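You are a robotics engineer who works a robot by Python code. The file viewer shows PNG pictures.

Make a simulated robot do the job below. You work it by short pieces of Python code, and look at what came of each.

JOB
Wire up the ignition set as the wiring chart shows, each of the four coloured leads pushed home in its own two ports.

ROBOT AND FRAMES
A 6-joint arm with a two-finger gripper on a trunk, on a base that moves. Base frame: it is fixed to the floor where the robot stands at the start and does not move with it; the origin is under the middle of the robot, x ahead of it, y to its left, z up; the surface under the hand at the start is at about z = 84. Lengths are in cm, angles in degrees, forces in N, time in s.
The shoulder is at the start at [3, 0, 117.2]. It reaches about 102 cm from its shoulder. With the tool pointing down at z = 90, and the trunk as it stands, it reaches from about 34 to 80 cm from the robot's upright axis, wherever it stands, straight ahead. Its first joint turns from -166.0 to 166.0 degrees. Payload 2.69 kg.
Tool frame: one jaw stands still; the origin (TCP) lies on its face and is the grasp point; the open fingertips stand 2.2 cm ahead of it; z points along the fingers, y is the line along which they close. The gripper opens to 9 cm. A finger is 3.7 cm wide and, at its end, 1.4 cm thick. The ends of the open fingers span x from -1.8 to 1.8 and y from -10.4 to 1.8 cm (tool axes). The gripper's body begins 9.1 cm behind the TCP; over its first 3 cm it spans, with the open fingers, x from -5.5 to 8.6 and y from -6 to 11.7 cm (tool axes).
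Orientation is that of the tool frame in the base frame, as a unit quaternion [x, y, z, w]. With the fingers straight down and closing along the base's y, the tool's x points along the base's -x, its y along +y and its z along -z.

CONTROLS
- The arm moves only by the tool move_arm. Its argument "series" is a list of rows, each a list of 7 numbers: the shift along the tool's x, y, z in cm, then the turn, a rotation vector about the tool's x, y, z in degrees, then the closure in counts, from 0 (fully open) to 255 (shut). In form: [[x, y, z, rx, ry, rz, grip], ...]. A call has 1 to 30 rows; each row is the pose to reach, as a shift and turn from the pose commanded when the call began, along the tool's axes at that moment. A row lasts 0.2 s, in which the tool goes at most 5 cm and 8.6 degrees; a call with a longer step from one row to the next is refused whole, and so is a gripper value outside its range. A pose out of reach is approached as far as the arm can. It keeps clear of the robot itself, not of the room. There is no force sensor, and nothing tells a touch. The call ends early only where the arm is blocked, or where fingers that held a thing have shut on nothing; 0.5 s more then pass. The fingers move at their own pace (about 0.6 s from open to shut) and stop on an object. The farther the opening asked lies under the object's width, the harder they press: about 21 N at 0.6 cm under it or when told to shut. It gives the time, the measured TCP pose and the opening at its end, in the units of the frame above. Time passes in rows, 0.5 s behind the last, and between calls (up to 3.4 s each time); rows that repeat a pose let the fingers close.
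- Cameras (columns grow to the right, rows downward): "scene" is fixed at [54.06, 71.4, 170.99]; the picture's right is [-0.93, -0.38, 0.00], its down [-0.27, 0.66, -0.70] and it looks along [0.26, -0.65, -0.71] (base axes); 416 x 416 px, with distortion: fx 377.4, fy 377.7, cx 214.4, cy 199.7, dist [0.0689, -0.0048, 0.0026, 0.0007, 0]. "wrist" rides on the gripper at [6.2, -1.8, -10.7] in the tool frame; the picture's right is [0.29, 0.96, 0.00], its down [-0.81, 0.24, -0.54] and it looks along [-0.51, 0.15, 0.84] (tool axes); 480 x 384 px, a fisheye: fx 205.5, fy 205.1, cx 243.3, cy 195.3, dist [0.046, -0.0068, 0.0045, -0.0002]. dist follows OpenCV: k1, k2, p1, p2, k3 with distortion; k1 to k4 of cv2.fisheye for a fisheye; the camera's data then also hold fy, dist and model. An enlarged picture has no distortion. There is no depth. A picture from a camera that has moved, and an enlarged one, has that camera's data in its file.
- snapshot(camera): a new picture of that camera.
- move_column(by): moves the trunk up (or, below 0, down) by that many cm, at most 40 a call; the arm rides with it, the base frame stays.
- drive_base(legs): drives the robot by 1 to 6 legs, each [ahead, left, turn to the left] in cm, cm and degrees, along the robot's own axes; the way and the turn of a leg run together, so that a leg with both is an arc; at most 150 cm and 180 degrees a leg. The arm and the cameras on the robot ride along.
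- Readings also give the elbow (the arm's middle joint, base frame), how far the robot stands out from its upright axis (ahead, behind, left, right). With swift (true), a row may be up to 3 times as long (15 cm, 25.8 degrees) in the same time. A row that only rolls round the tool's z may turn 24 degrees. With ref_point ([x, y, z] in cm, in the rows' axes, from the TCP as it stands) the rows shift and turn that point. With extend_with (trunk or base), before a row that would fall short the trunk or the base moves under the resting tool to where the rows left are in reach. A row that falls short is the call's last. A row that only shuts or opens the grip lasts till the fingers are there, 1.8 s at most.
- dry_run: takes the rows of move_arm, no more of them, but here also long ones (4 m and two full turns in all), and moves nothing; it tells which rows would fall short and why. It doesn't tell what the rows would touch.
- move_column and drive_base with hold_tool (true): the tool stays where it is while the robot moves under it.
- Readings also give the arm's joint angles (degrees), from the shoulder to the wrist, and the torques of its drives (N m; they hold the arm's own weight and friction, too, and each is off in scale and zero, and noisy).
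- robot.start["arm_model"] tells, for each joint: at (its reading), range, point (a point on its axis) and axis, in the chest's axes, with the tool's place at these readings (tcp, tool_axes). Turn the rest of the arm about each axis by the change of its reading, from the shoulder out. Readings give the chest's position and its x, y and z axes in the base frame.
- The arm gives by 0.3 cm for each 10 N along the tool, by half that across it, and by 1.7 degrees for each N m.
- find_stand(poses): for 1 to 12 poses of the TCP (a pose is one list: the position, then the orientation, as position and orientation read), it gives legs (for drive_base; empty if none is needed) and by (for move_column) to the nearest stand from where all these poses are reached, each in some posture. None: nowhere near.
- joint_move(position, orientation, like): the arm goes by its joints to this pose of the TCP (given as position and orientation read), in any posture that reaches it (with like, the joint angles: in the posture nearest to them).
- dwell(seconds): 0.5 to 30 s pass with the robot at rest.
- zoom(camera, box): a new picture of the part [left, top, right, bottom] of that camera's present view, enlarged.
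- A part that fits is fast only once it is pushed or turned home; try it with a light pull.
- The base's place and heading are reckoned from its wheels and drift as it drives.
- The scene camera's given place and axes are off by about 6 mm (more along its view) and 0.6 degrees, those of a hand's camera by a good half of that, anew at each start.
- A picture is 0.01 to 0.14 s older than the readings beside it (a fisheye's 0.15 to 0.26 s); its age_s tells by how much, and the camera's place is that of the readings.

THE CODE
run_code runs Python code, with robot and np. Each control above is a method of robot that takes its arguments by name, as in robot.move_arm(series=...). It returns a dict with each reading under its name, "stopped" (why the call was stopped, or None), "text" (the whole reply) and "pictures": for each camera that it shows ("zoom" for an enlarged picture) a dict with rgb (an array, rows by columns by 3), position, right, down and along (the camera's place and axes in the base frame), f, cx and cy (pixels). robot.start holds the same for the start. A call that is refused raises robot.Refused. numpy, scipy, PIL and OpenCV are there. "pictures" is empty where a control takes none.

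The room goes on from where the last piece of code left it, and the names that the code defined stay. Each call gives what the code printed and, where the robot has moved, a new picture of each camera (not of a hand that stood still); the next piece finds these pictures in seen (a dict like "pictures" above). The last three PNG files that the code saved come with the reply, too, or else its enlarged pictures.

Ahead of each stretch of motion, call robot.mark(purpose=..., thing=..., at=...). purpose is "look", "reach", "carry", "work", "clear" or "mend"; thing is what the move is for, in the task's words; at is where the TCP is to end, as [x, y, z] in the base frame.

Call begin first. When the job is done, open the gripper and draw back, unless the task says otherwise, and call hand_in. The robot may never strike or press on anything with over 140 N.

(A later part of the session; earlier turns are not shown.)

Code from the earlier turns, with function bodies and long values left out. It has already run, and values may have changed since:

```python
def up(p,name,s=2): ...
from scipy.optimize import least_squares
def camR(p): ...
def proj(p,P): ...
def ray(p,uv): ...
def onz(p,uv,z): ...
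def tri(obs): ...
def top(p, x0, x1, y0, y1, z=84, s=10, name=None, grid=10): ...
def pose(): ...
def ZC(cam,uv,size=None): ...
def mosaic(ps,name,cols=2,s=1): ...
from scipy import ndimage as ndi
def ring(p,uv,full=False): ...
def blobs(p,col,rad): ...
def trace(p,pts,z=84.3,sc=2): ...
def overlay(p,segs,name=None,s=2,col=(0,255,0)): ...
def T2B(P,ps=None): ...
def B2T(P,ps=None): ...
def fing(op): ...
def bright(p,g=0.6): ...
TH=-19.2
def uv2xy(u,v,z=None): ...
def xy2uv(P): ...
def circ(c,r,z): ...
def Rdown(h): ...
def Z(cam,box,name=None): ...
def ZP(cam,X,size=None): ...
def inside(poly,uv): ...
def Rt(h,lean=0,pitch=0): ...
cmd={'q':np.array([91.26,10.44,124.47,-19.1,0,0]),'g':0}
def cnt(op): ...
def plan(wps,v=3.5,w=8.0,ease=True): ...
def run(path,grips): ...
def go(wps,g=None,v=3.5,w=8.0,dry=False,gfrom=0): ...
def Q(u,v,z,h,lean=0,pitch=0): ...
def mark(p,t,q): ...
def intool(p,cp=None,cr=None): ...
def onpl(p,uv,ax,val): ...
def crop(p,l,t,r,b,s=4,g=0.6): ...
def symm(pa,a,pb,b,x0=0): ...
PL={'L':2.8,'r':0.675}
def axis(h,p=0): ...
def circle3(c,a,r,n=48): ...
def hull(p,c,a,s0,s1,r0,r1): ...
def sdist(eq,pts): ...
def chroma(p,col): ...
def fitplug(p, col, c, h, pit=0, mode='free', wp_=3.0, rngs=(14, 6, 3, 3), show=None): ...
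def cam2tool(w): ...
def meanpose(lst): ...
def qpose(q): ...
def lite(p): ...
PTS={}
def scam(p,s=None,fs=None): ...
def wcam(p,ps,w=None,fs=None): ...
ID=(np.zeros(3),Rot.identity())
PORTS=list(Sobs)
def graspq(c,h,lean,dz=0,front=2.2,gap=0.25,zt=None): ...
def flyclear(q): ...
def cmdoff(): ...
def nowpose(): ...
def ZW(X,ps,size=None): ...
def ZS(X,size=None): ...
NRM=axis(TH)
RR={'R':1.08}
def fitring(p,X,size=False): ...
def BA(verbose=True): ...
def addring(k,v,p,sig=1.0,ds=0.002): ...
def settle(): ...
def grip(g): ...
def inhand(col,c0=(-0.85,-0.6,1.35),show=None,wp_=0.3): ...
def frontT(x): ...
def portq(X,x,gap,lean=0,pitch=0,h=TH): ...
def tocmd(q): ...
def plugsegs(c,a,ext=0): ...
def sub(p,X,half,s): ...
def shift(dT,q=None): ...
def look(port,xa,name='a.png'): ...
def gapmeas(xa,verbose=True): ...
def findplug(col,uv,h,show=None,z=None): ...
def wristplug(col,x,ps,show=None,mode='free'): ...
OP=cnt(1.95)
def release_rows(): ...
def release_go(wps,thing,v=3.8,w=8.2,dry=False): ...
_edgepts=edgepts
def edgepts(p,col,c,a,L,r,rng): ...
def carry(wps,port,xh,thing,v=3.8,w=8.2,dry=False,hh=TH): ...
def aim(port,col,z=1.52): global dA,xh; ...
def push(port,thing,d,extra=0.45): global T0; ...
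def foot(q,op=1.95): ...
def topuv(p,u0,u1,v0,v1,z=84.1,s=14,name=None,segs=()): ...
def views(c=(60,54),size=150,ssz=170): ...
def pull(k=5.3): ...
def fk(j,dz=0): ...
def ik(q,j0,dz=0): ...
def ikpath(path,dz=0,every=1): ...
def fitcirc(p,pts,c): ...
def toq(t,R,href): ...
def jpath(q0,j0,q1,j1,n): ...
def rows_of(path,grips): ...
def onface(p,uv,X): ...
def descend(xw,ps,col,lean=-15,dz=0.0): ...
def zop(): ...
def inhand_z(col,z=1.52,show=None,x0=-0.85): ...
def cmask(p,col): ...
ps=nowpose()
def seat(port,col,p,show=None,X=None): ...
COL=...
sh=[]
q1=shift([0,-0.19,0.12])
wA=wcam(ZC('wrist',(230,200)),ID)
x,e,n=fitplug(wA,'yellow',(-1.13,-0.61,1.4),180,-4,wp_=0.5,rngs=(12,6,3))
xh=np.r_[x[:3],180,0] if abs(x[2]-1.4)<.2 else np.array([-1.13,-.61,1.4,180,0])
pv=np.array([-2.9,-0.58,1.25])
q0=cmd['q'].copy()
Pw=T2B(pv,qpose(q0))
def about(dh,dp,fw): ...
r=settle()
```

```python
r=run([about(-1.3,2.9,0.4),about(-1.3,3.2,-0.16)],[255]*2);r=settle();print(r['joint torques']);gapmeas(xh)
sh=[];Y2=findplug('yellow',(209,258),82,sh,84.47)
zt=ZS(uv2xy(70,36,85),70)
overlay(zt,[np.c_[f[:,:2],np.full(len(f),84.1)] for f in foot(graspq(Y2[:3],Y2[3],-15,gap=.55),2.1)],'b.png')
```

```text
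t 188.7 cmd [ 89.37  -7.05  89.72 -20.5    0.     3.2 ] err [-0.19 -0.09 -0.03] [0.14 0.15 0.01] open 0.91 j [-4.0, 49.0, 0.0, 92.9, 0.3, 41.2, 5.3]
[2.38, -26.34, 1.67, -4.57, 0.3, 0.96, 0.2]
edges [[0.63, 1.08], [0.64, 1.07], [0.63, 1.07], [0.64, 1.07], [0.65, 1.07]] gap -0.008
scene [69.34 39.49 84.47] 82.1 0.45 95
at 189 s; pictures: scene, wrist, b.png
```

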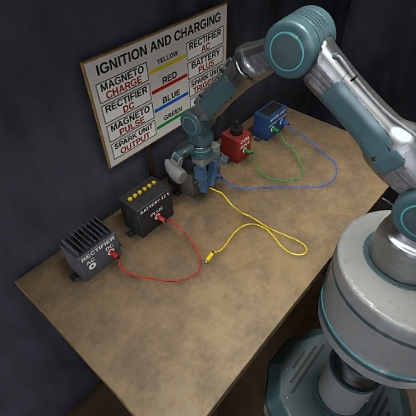

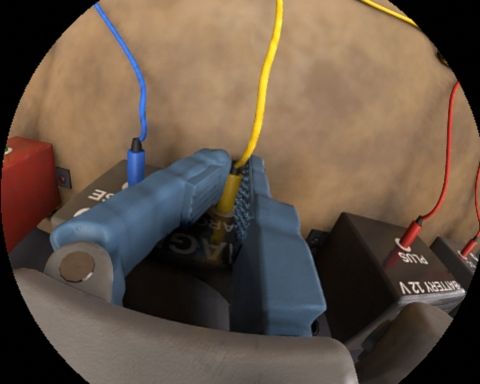

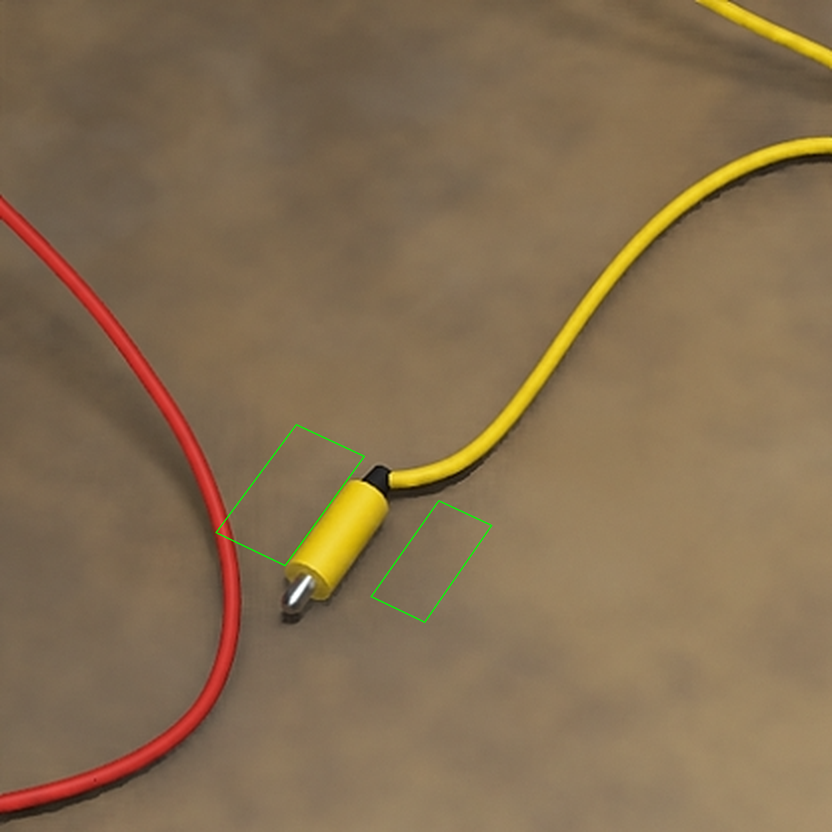

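```python
graspq.__defaults__=(0,2.15,0.55,None)
xs=Y2;qg=tocmd(graspq(xs[:3],xs[3],-15));qa=qg.copy();qa[2]+=2.2
wps=[Q(82,25,97,-5,0),Q(72,35.5,97,58,-10),Q(68.8,38.3,93,79,-14.5),qa]
release_go(wps+[qg],'yellow lead',dry=True)
release_go(wps,'yellow lead')
mark('reach','yellow lead',qg)
r=go(wps,cnt(2.2),v=4.2);settle();ps=nowpose()
x0=xs.copy();x0[2]=84.42
sh=[];xf=wristplug('yellow',x0,ps,sh,'free');xw=wristplug('yellow',x0,ps,sh,'z')
sh.append(ZS(PTS['CHARGE']-2*NRM,36)['rgb']);sh.append(bright(ZS(T2B([0,0,2],ps),36))['rgb']);mosaic(sh,'a.png',cols=2,s=1.3)
```

```text
17 every row is in reach
t 190.7 cmd [ 89.05  -6.61  92.35 -20.5    0.     3.2 ] err [-0.28 -0.13 -0.04] [0.12 0.04 0.01] open 1.91 j [-4.4, 45.8, 0.0, 94.5, 0.3, 42.7, 5.6]
t 194.2 cmd [ 77.94  13.86  88.03  82.12 -15.     0.  ] err [-0.17  0.02  0.08] [-0.22  0.19 -0.25] open 2.17 j [-24.9, 44.7, 0.0, 109.6, 5.1, 40.5, -80.7]
wrist [69.31 39.45 84.66] [82.2 -0.1] 0.19 95
wrist [69.22 39.59 84.42] [82.4  0. ] 0.31 73
at 195 s; pictures: scene, wrist, a.png
```

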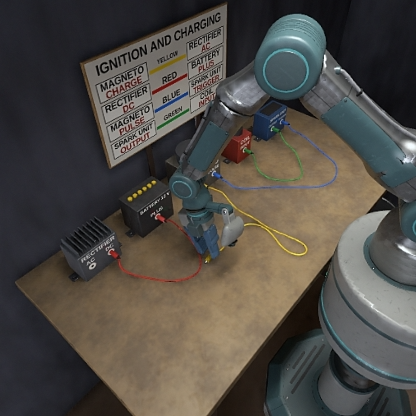

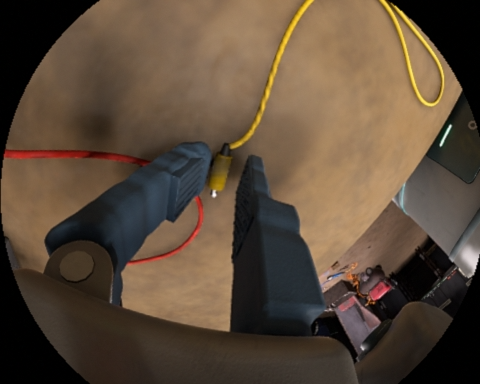

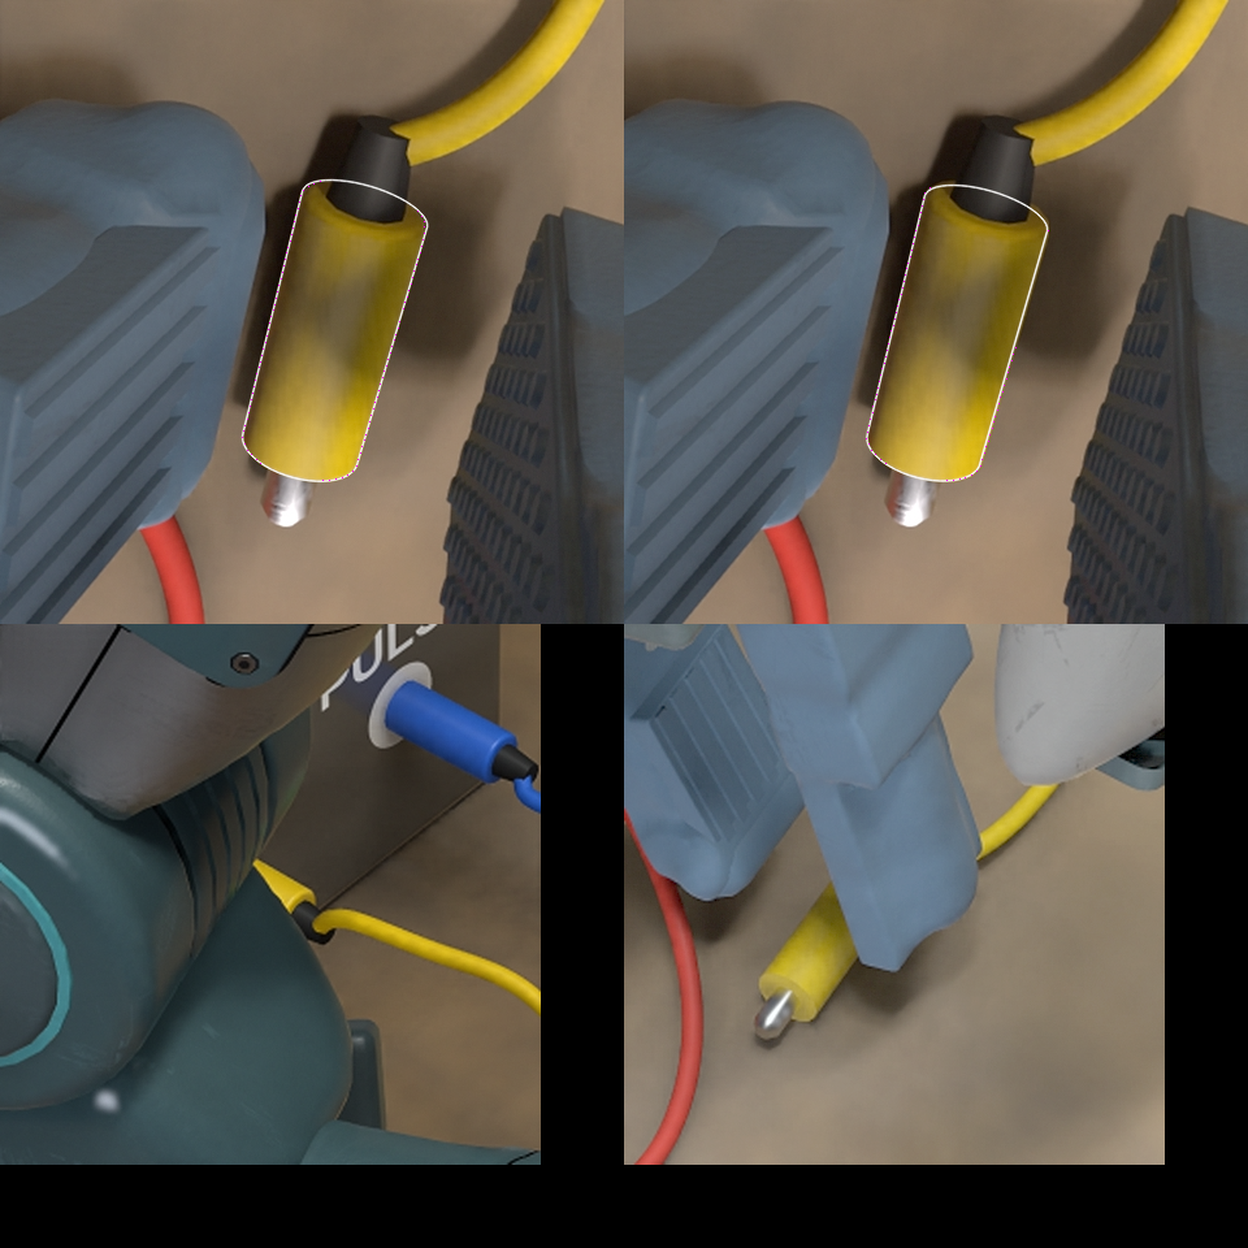

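```python
xm=(xf+xw)/2
xh=descend(xm,ps,'yellow',dz=0.05)
wA=wcam(ZC('wrist',(230,200)),ID)
x,e,n=fitplug(wA,'yellow',(xh[0],-0.61,xh[2]),180,0,wp_=0.3,rngs=(12,6,3));print(x.round(2),e,n)
```

```text
d [-0.22 -0.04 -2.11  0.16  0.    0.  ]
t 196.7 cmd [ 77.72  13.82  85.93  82.28 -15.     0.  ] err [-0.26 -0.19  0.17] [-0.23 -0.02 -0.12] open 0.8 j [-24.7, 46.9, 0.0, 109.7, 5.6, 38.2, -81.6]
[2.1, -22.62, 1.65, -4.28, 0.43, -0.04, -0.05] 0.8
in hand [-0.86 -0.61  1.46] 0.57 38 open 0.8
[ -0.92  -0.6    1.55 180.16   0.54   2.76   0.62] 0.43434087318757975 39
at 198 s; pictures: scene, wrist, a.png
```

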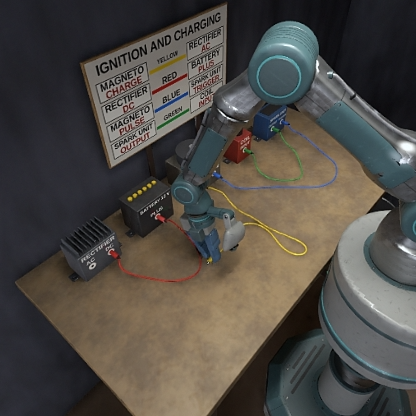

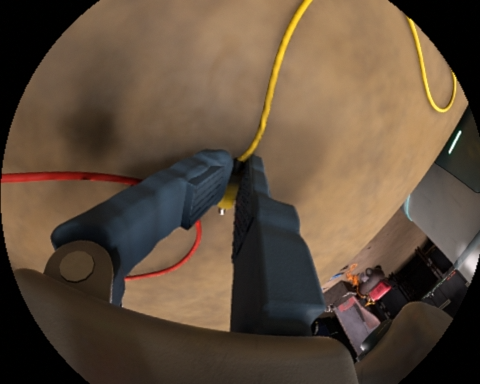

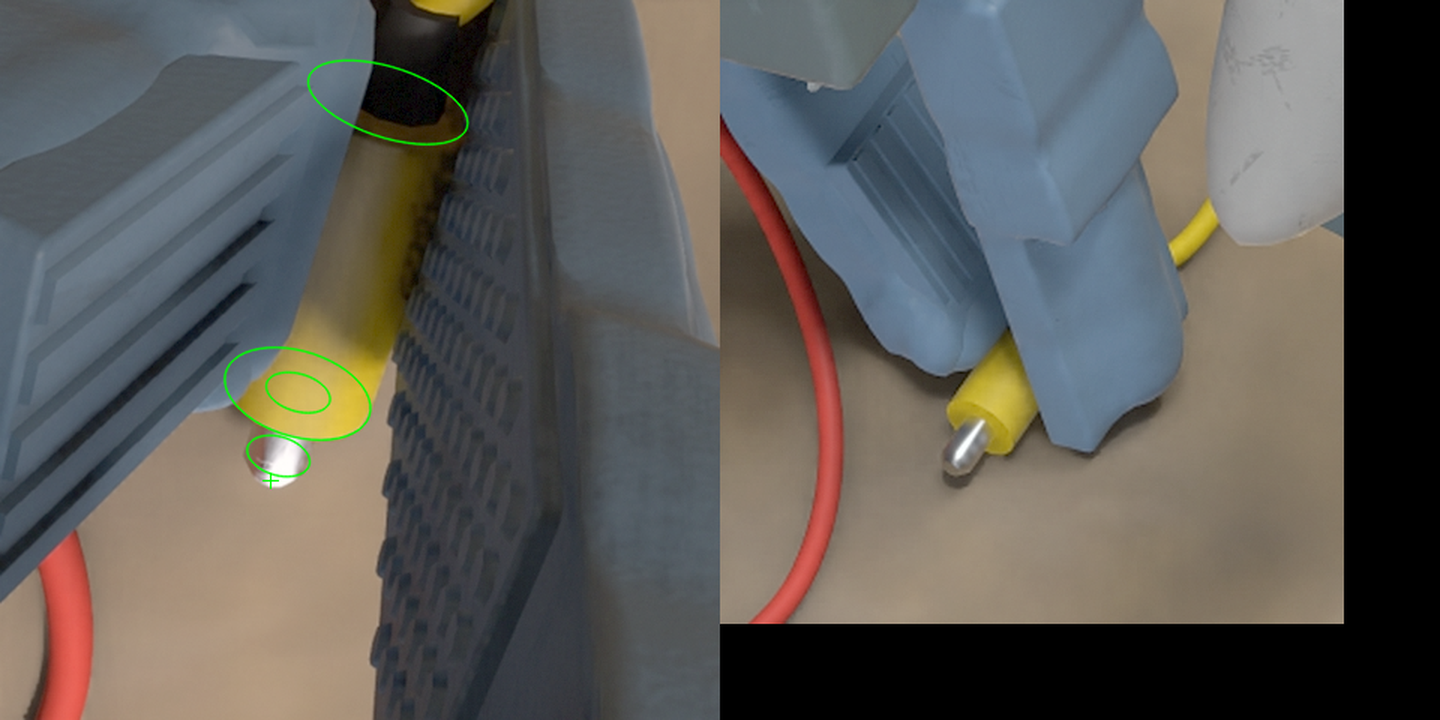

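```python
wps=[Q(67.5,41,90.5,74,-10),Q(67,55,93,35,-2),Q(76,64.5,92.5,-8,0)]
carry(wps,'AC',xh,'yellow lead',dry=True)
carry(wps,'AC',xh,'yellow lead')
aim('AC','yellow',zop()+0.02)
up(ZS(uv2xy(70,42,85),190),'b.png')
```

```text
16 every row is in reach
t 201.9 cmd [101.09  33.02  89.68 -19.2    0.     0.  ] err [-0.17 -0.05 -0.21] [ 0.02  0.11 -0.09] open 0.8 j [-39.3, 65.4, 0.0, 57.4, 0.0, 57.1, 39.4]
in hand [-0.87 -0.6   1.48] 0.8 47 open 0.8
[88.72 63.62 88.54] [88.77 63.65 88.29] 0.17 d [-2.06 -0.08 -0.5 ]
at 202 s; pictures: scene, wrist, a.png, b.png
```

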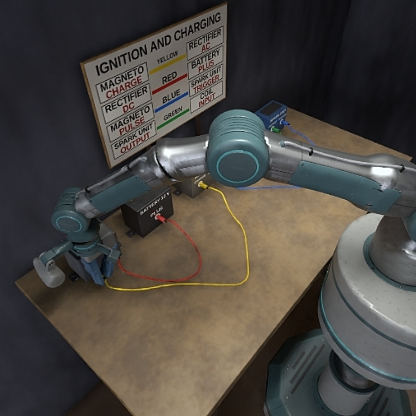

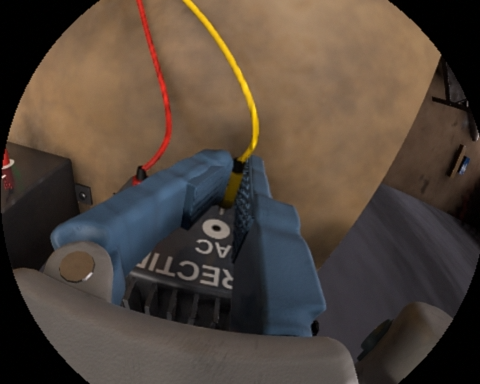

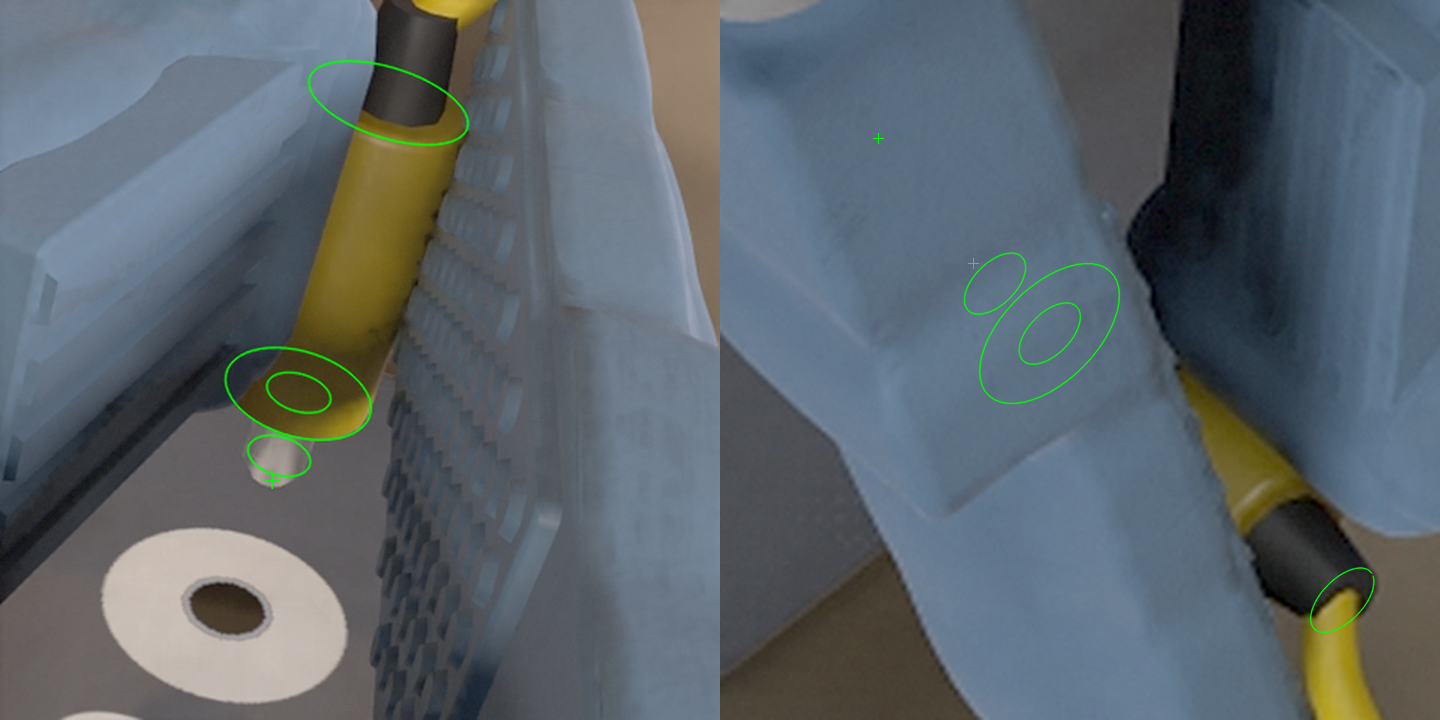

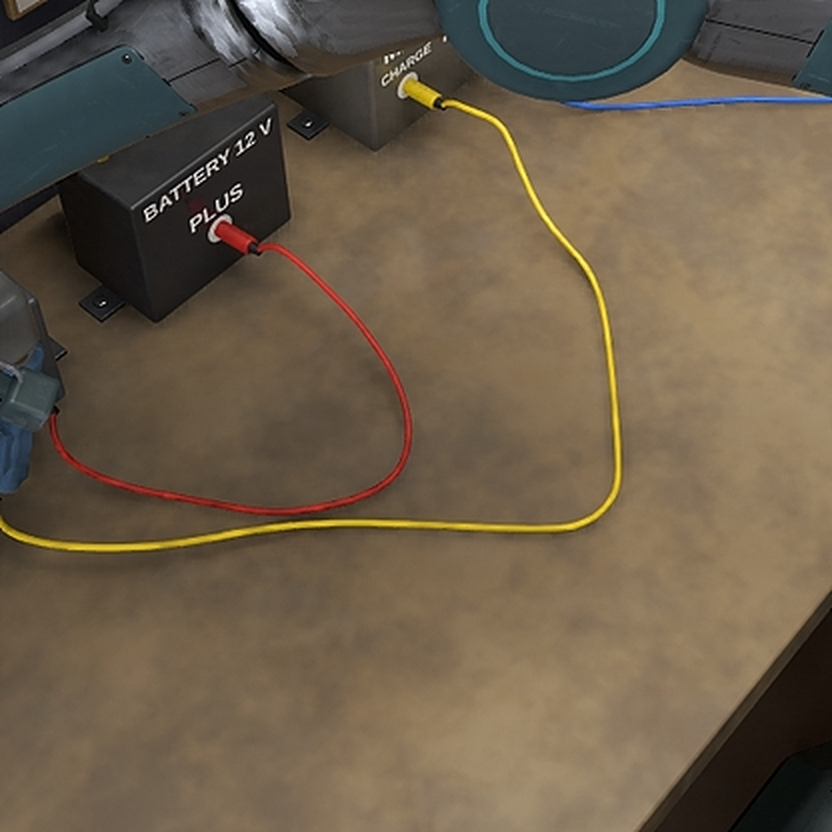

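```python
push('AC','yellow lead',np.array([dA[0],dA[1],dA[2]-0.02]),0.62)
```

```text
t 203.9 cmd [103.59  32.06  90.2  -19.2    0.     0.  ] err [-0.79  0.35 -0.18] [0.32 0.53 0.03] open 0.8 j [-38.1, 68.8, 0.0, 49.4, 0.3, 62.4, 38.1]
[1.87, -33.79, 2.45, -8.88, 0.44, 0.08, 0.02] [8.73, -35.61, 2.0, -12.06, -1.51, -2.38, -0.06]
edges [[0.57, 0.99], [0.56, 0.96], [0.54, 0.95], [0.54, 0.94], [0.53, 0.94]] gap -0.029
at 204 s; pictures: scene, wrist, a.png
```

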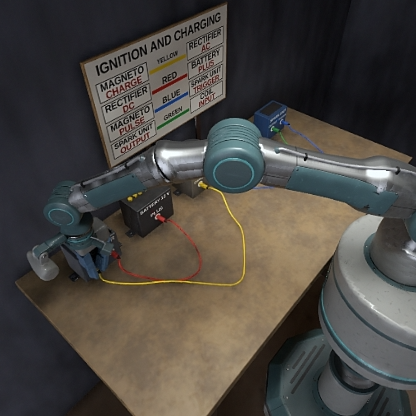

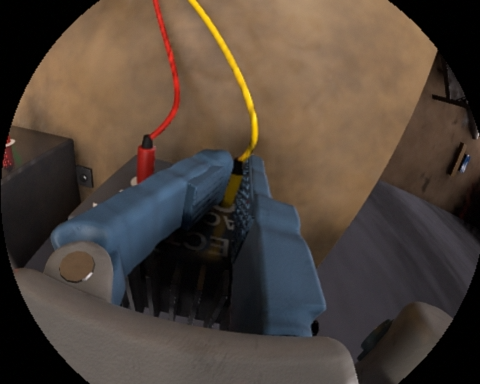

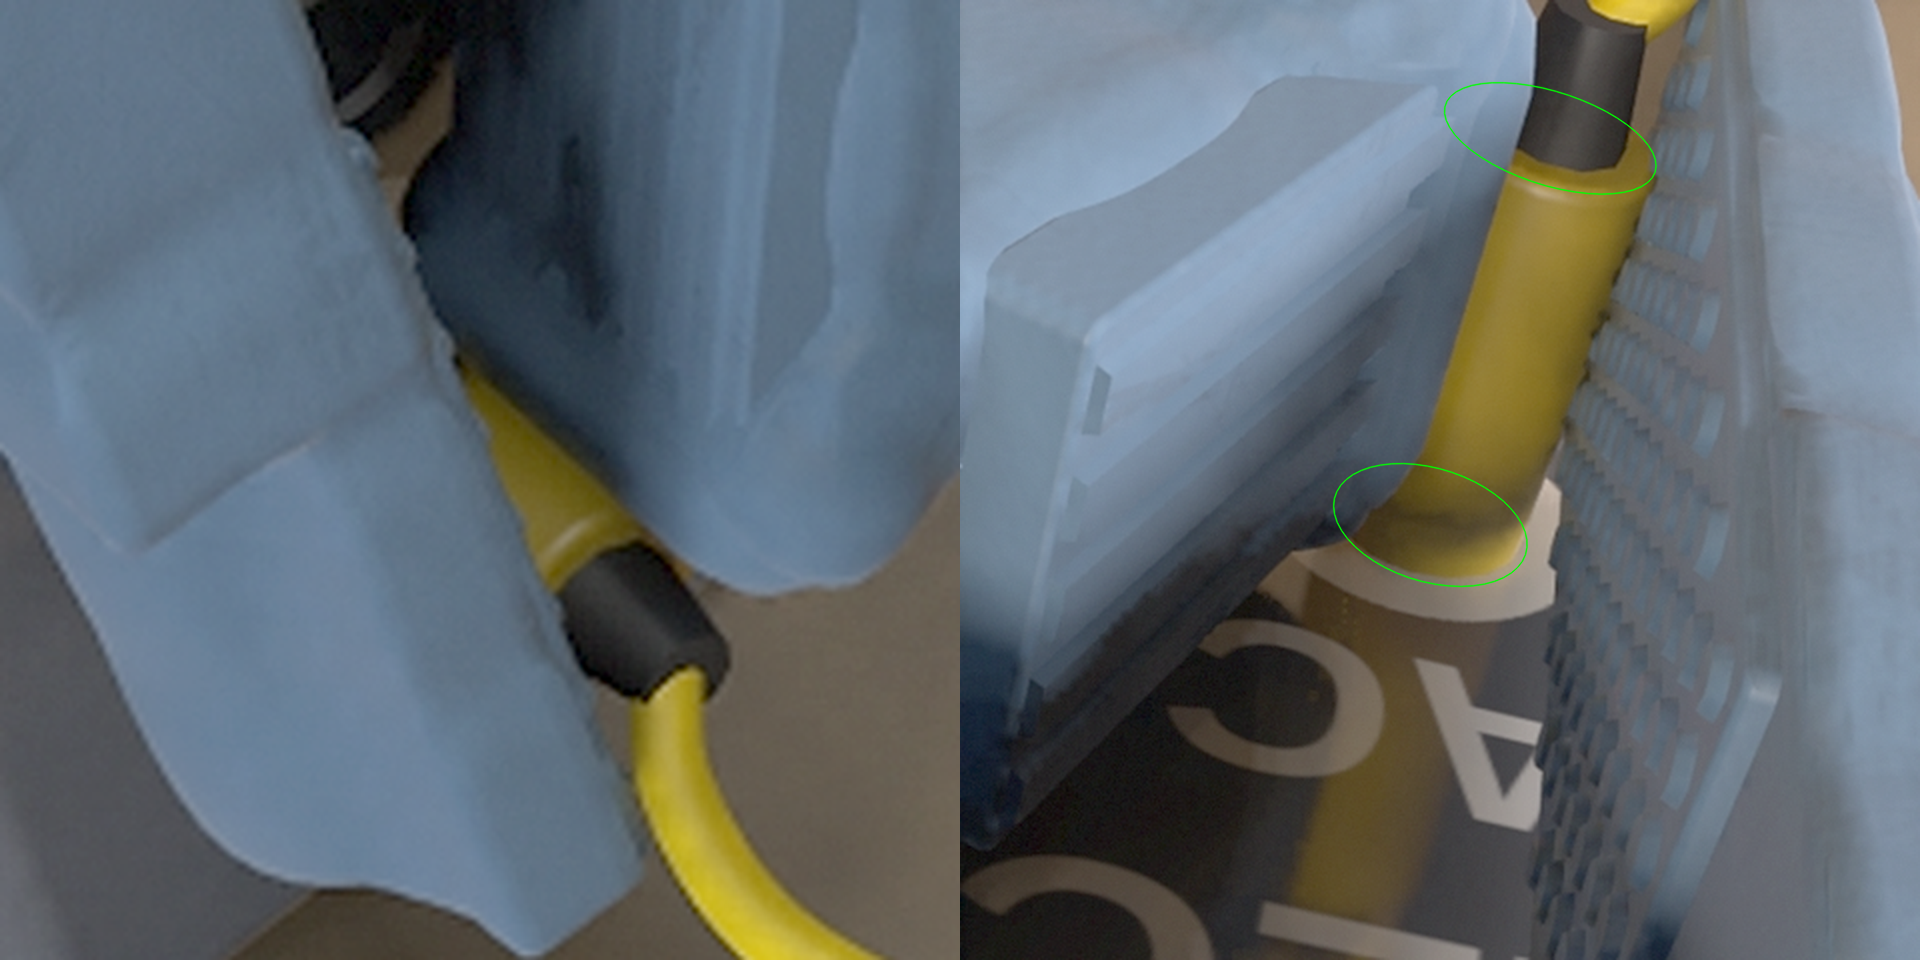

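```python
pull(4.2);look('AC',xh)
```

```text
t 205.1 cmd [102.93  32.29  90.2  -19.2    0.     0.  ] err [-0.16  0.1  -0.19] [-0.09  0.13 -0.31] open 0.8 j [-38.3, 67.5, 0.0, 51.7, 0.1, 60.5, 38.1]
0.6976190476190475 [0.79, -35.06, 1.98, -7.2, 0.62, 1.53, 0.12]
edges [[0.56, 0.99], [0.56, 0.97], [0.54, 0.96], [0.54, 0.95], [0.53, 0.95]] gap -0.023
at 206 s; pictures: scene, wrist, a.png
```

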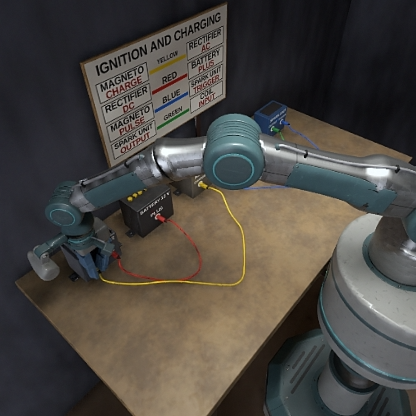

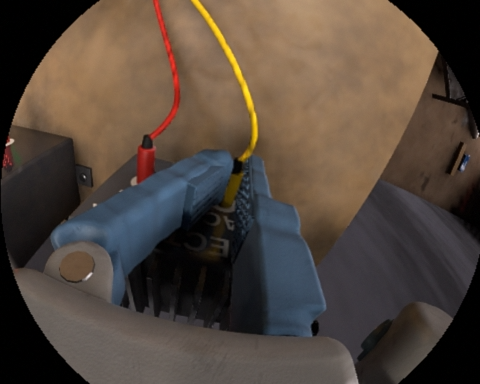

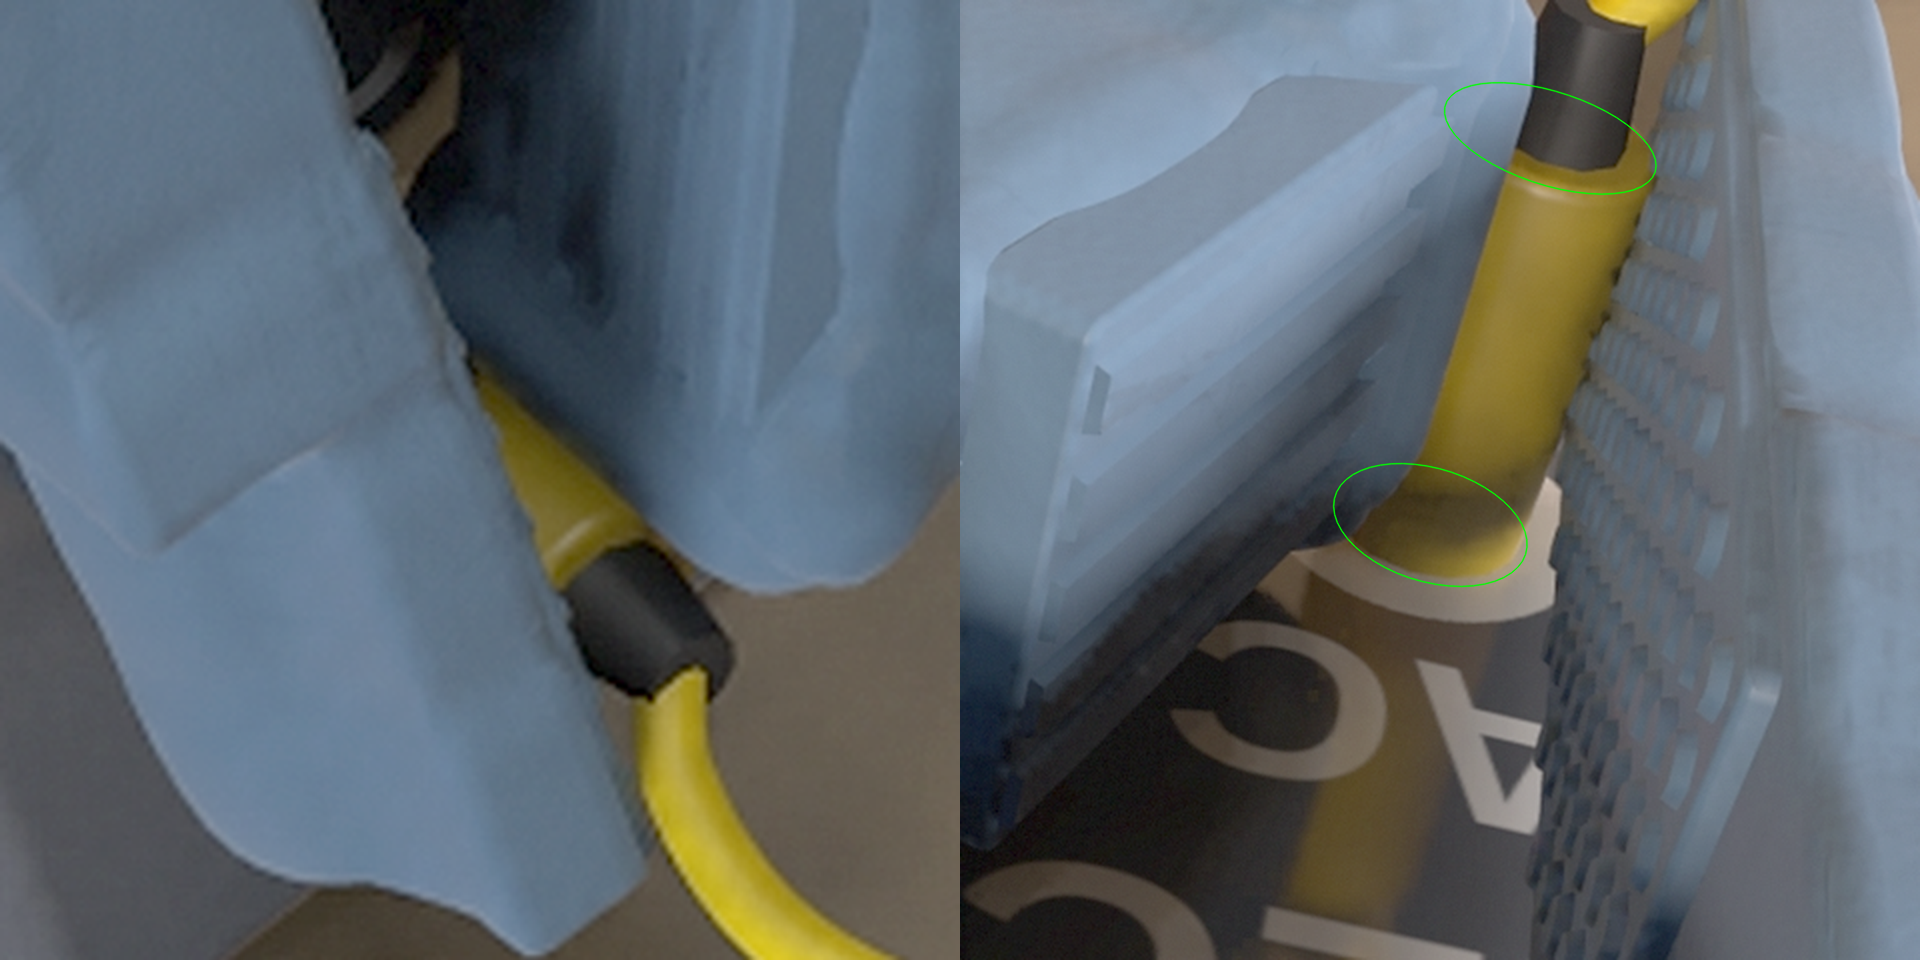

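```python
qe=Q(66,48,124,-19.2)
release_go([qe],'yellow lead')
mark('clear','yellow lead',qe)
r=go([Q(82,62,101,-19.2),qe],0,v=4.2,gfrom=2);settle();ps=nowpose()
sh=[]
for k in PORTS:
    try: seat(k,COL[k],ZS(PTS[k]-NRM*1.5,36),sh)
    except Exception as e: print(k,'hidden',e)
mosaic(sh,'a.png',cols=4)
up(bright(Z('scene',[50,80,360,390]),.8),'b.png',3)
mosaic([bright(ZS(PTS[k]+np.array([0,0,1.]),60),.8) for k in('DC','PLUS','CHARGE','INPUT','OUTPUT')],'c.png',cols=3)
```

```text
t 207.8 cmd [102.47  32.77  92.8  -19.2    0.     0.  ] err [-0.49  0.03  0.12] [0.17 0.32 0.03] open 1.92 j [-38.7, 64.6, 0.0, 53.3, 0.0, 62.4, 38.8]
t 210.4 cmd [ 78.11  23.62 124.   -19.2    0.     0.  ] err [-0.32 -0.22 -0.08] [0.26 0.19 0.03] open 8.95 j [-38.0, 9.8, 0.0, 99.3, 0.0, 71.1, 38.1]
AC gap,yaw,pitch,bias [ 0.07  2.52 -3.86  0.13] 0.12 94
DC gap,yaw,pitch,bias [ 0.   -0.04 -1.73 -0.25] 0.2 95
PLUS gap,yaw,pitch,bias [ 0.05  2.78 -2.19 -0.11] 0.15 94
CHARGE gap,yaw,pitch,bias [ 0.03  0.08 -1.03 -0.06] 0.1 96
PULSE gap,yaw,pitch,bias [ 0.03  1.89  0.28 -0.13] 0.12 96
INPUT gap,yaw,pitch,bias [ 0.01  1.38 -1.04 -0.19] 0.06 95
OUTPUT gap,yaw,pitch,bias [ 0.02  2.09 -1.76 -0.07] 0.02 94
TRIGGER gap,yaw,pitch,bias [ 0.04  0.49 -3.   -0.2 ] 0.16 94
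at 211 s; pictures: scene, wrist, a.png, b.png, c.png
```

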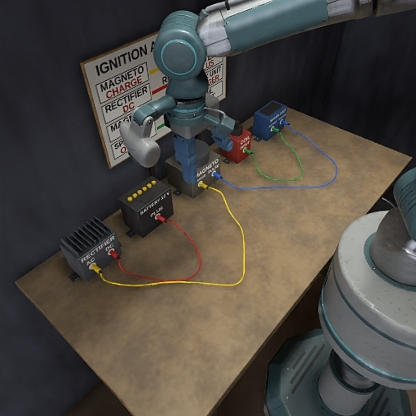

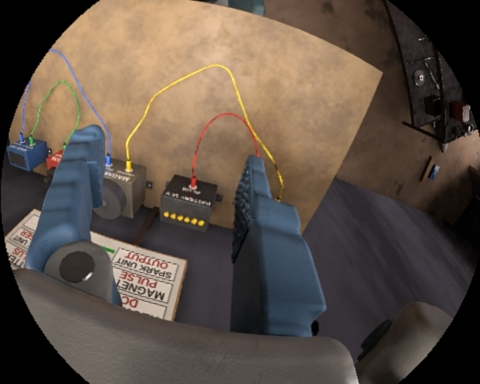

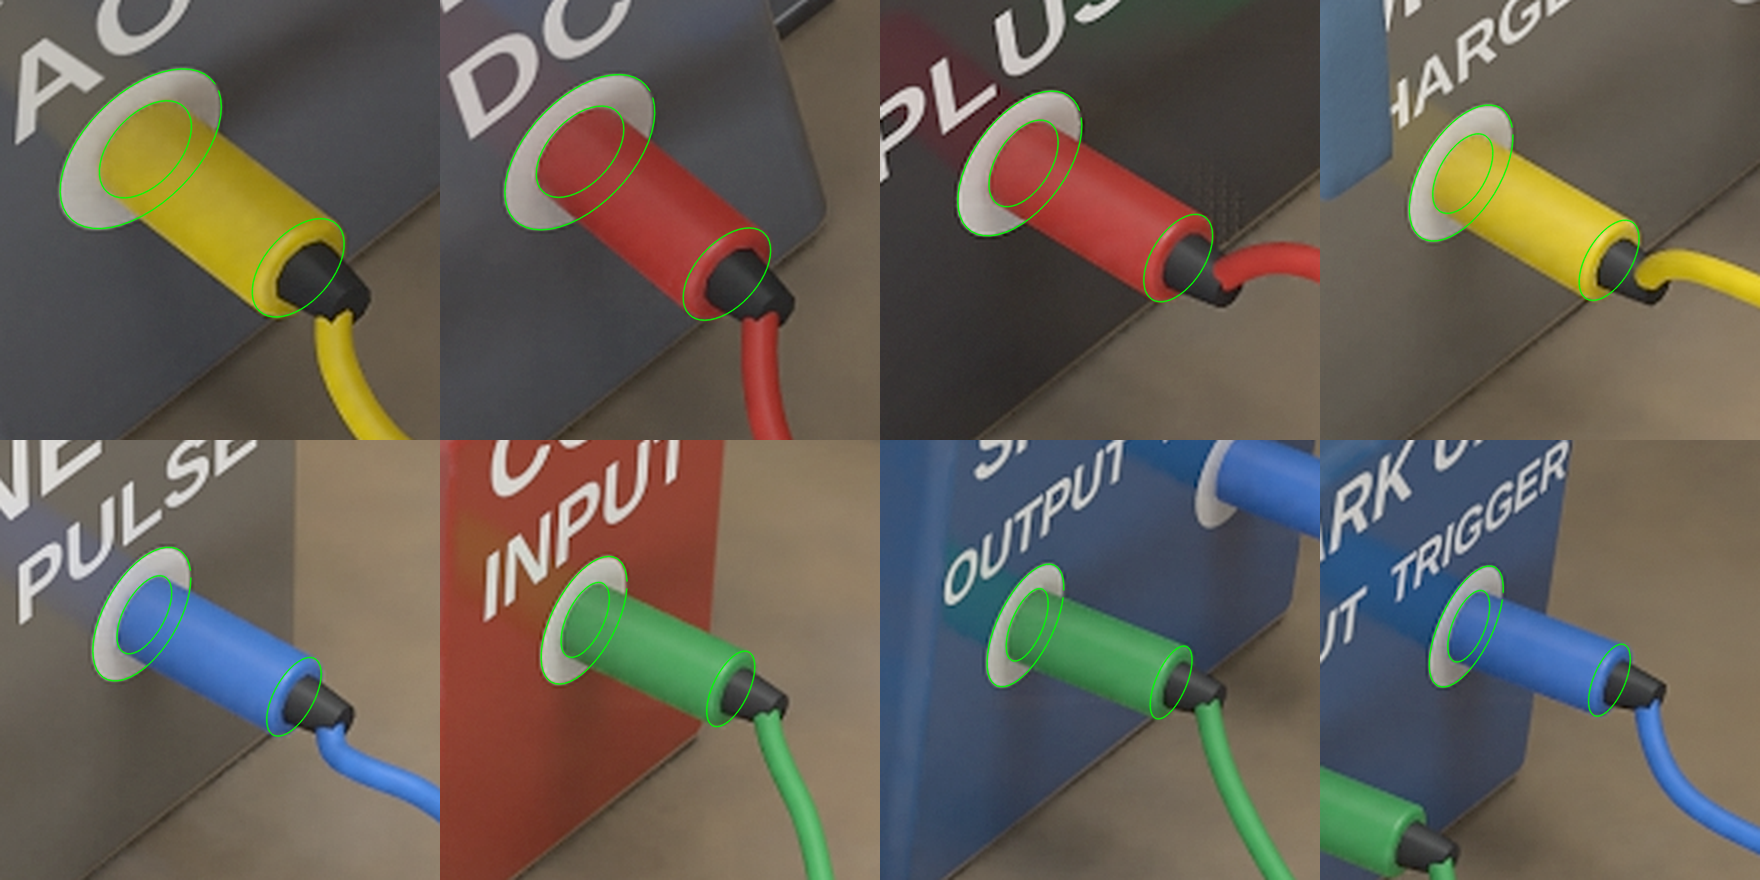

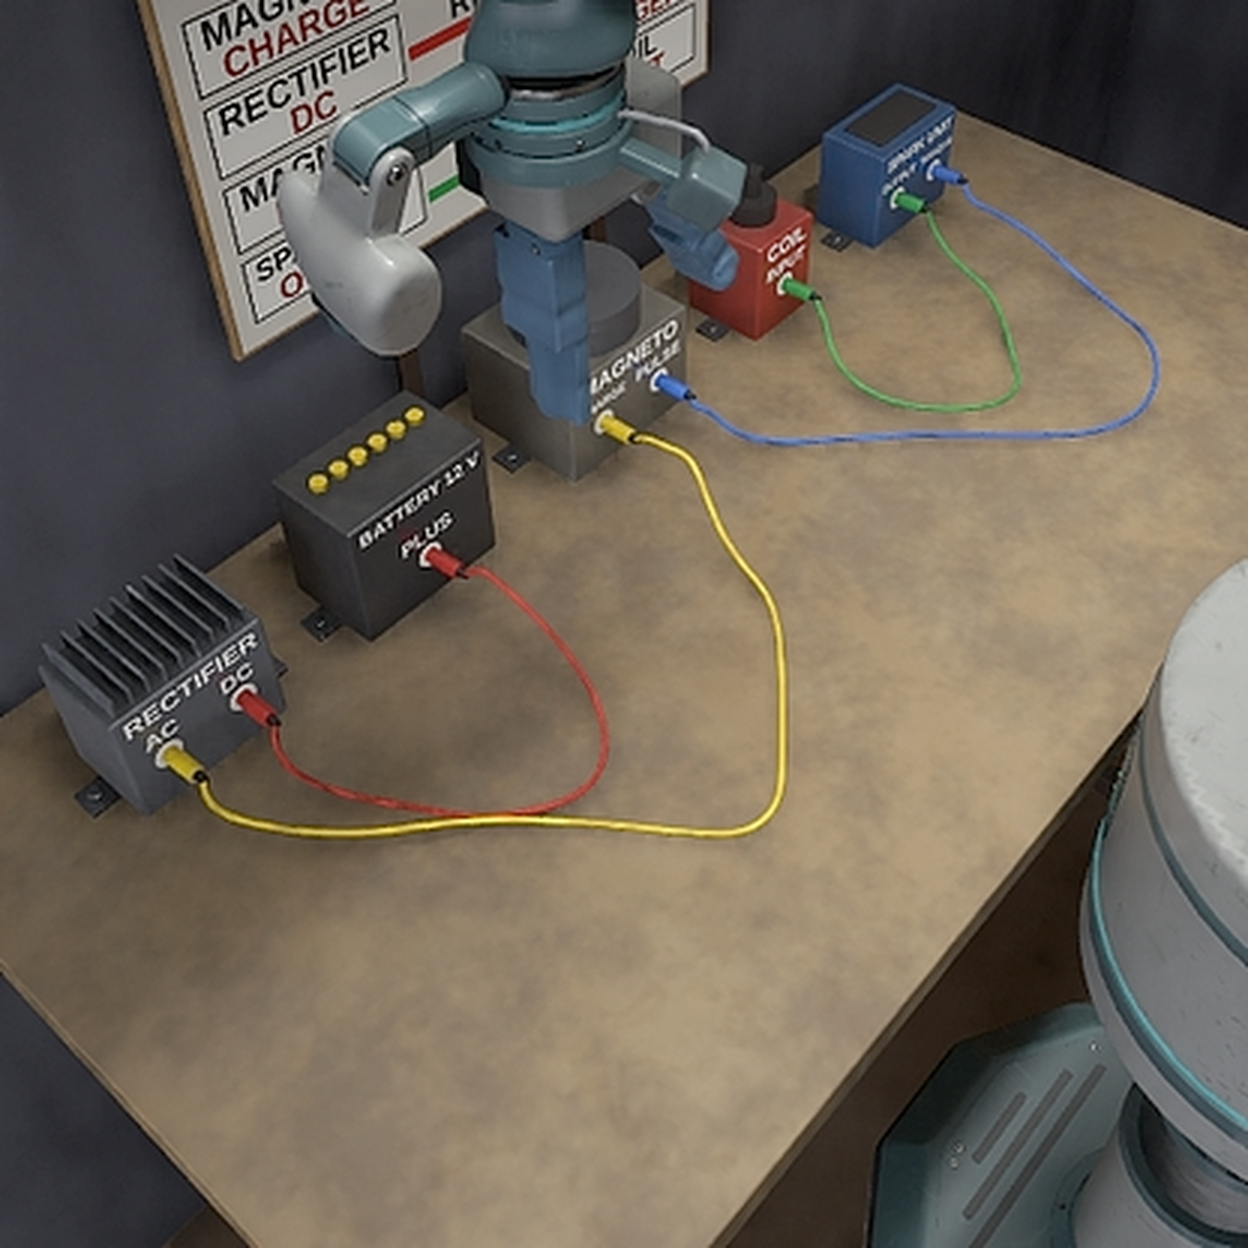

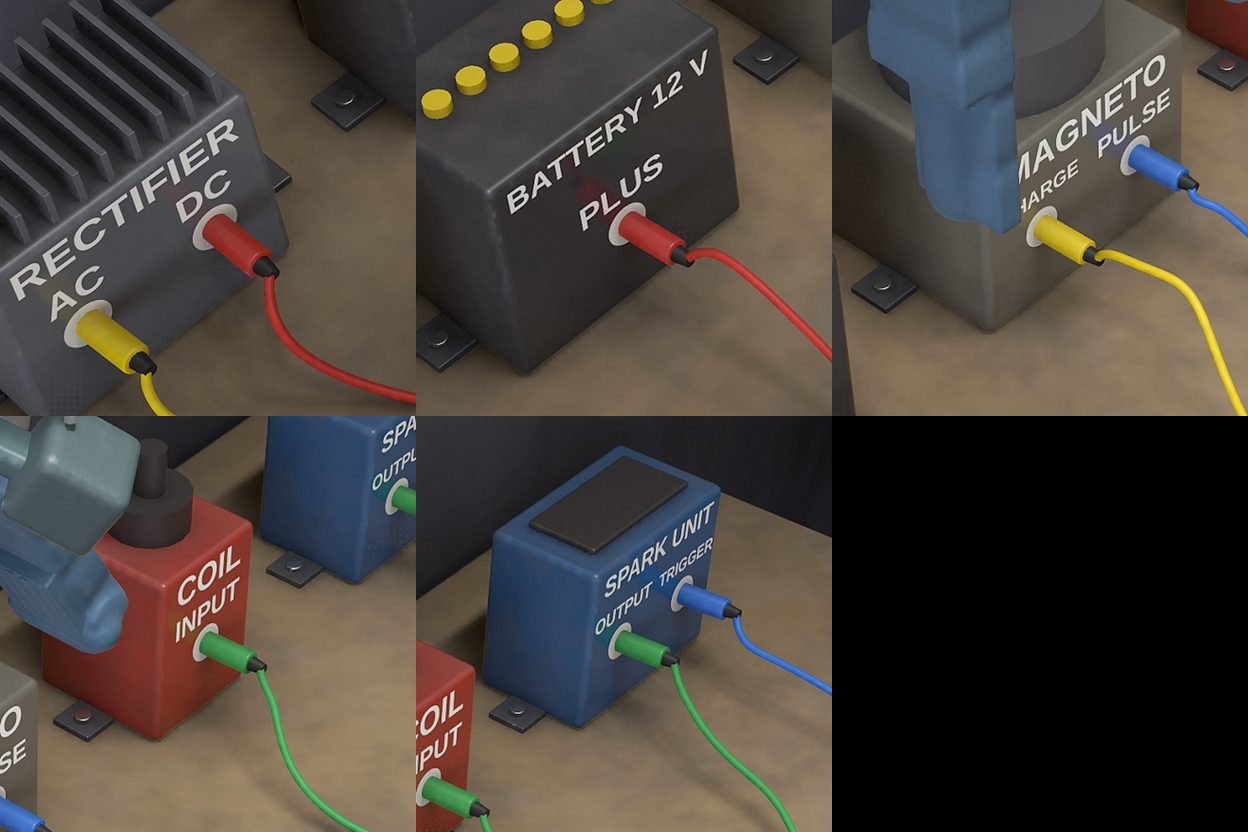

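```python
from PIL import Image
r=robot.snapshot(camera="scene")
Image.fromarray(r["pictures"]["scene"]["rgb"]).resize((1040,1040),Image.LANCZOS).save("final_scene.png")
r2=robot.snapshot(camera="wrist")
Image.fromarray(r2["pictures"]["wrist"]["rgb"]).resize((1200,960),Image.LANCZOS).save("final_wrist.png")
print(r["text"][:1200])
```

```text
taken
at 211 s; pictures: final_scene.png, final_wrist.png
```

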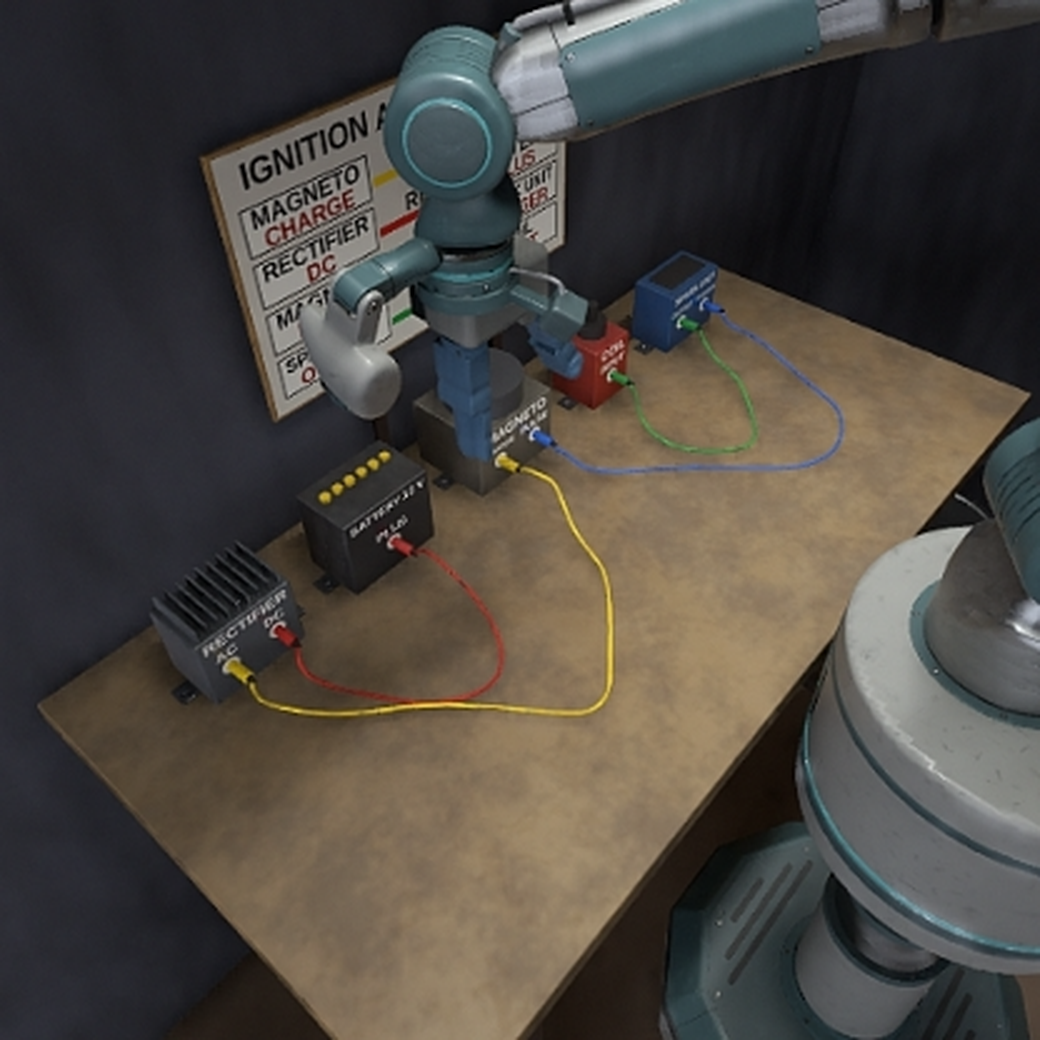

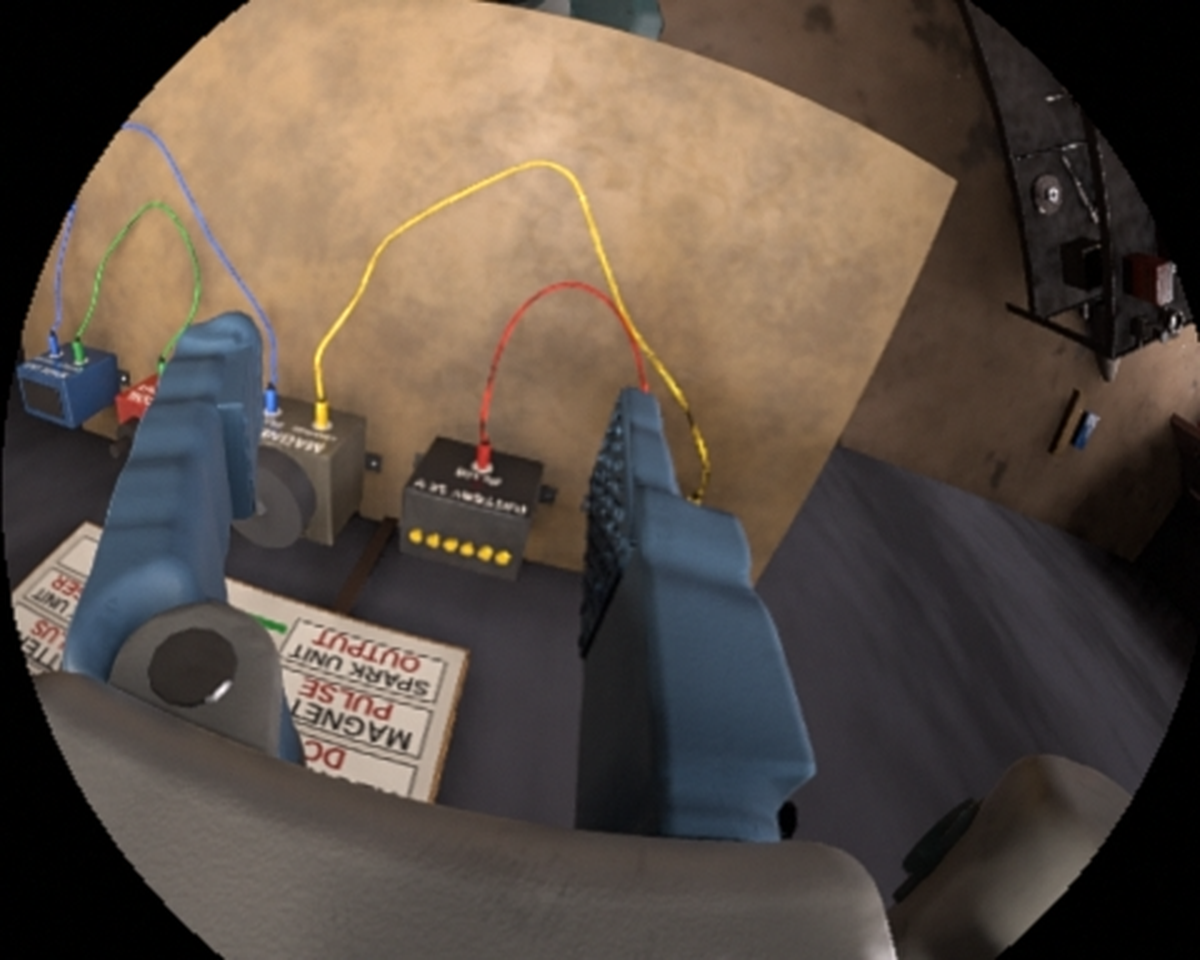

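Request:
hand_in()

```text
Handed in.
```

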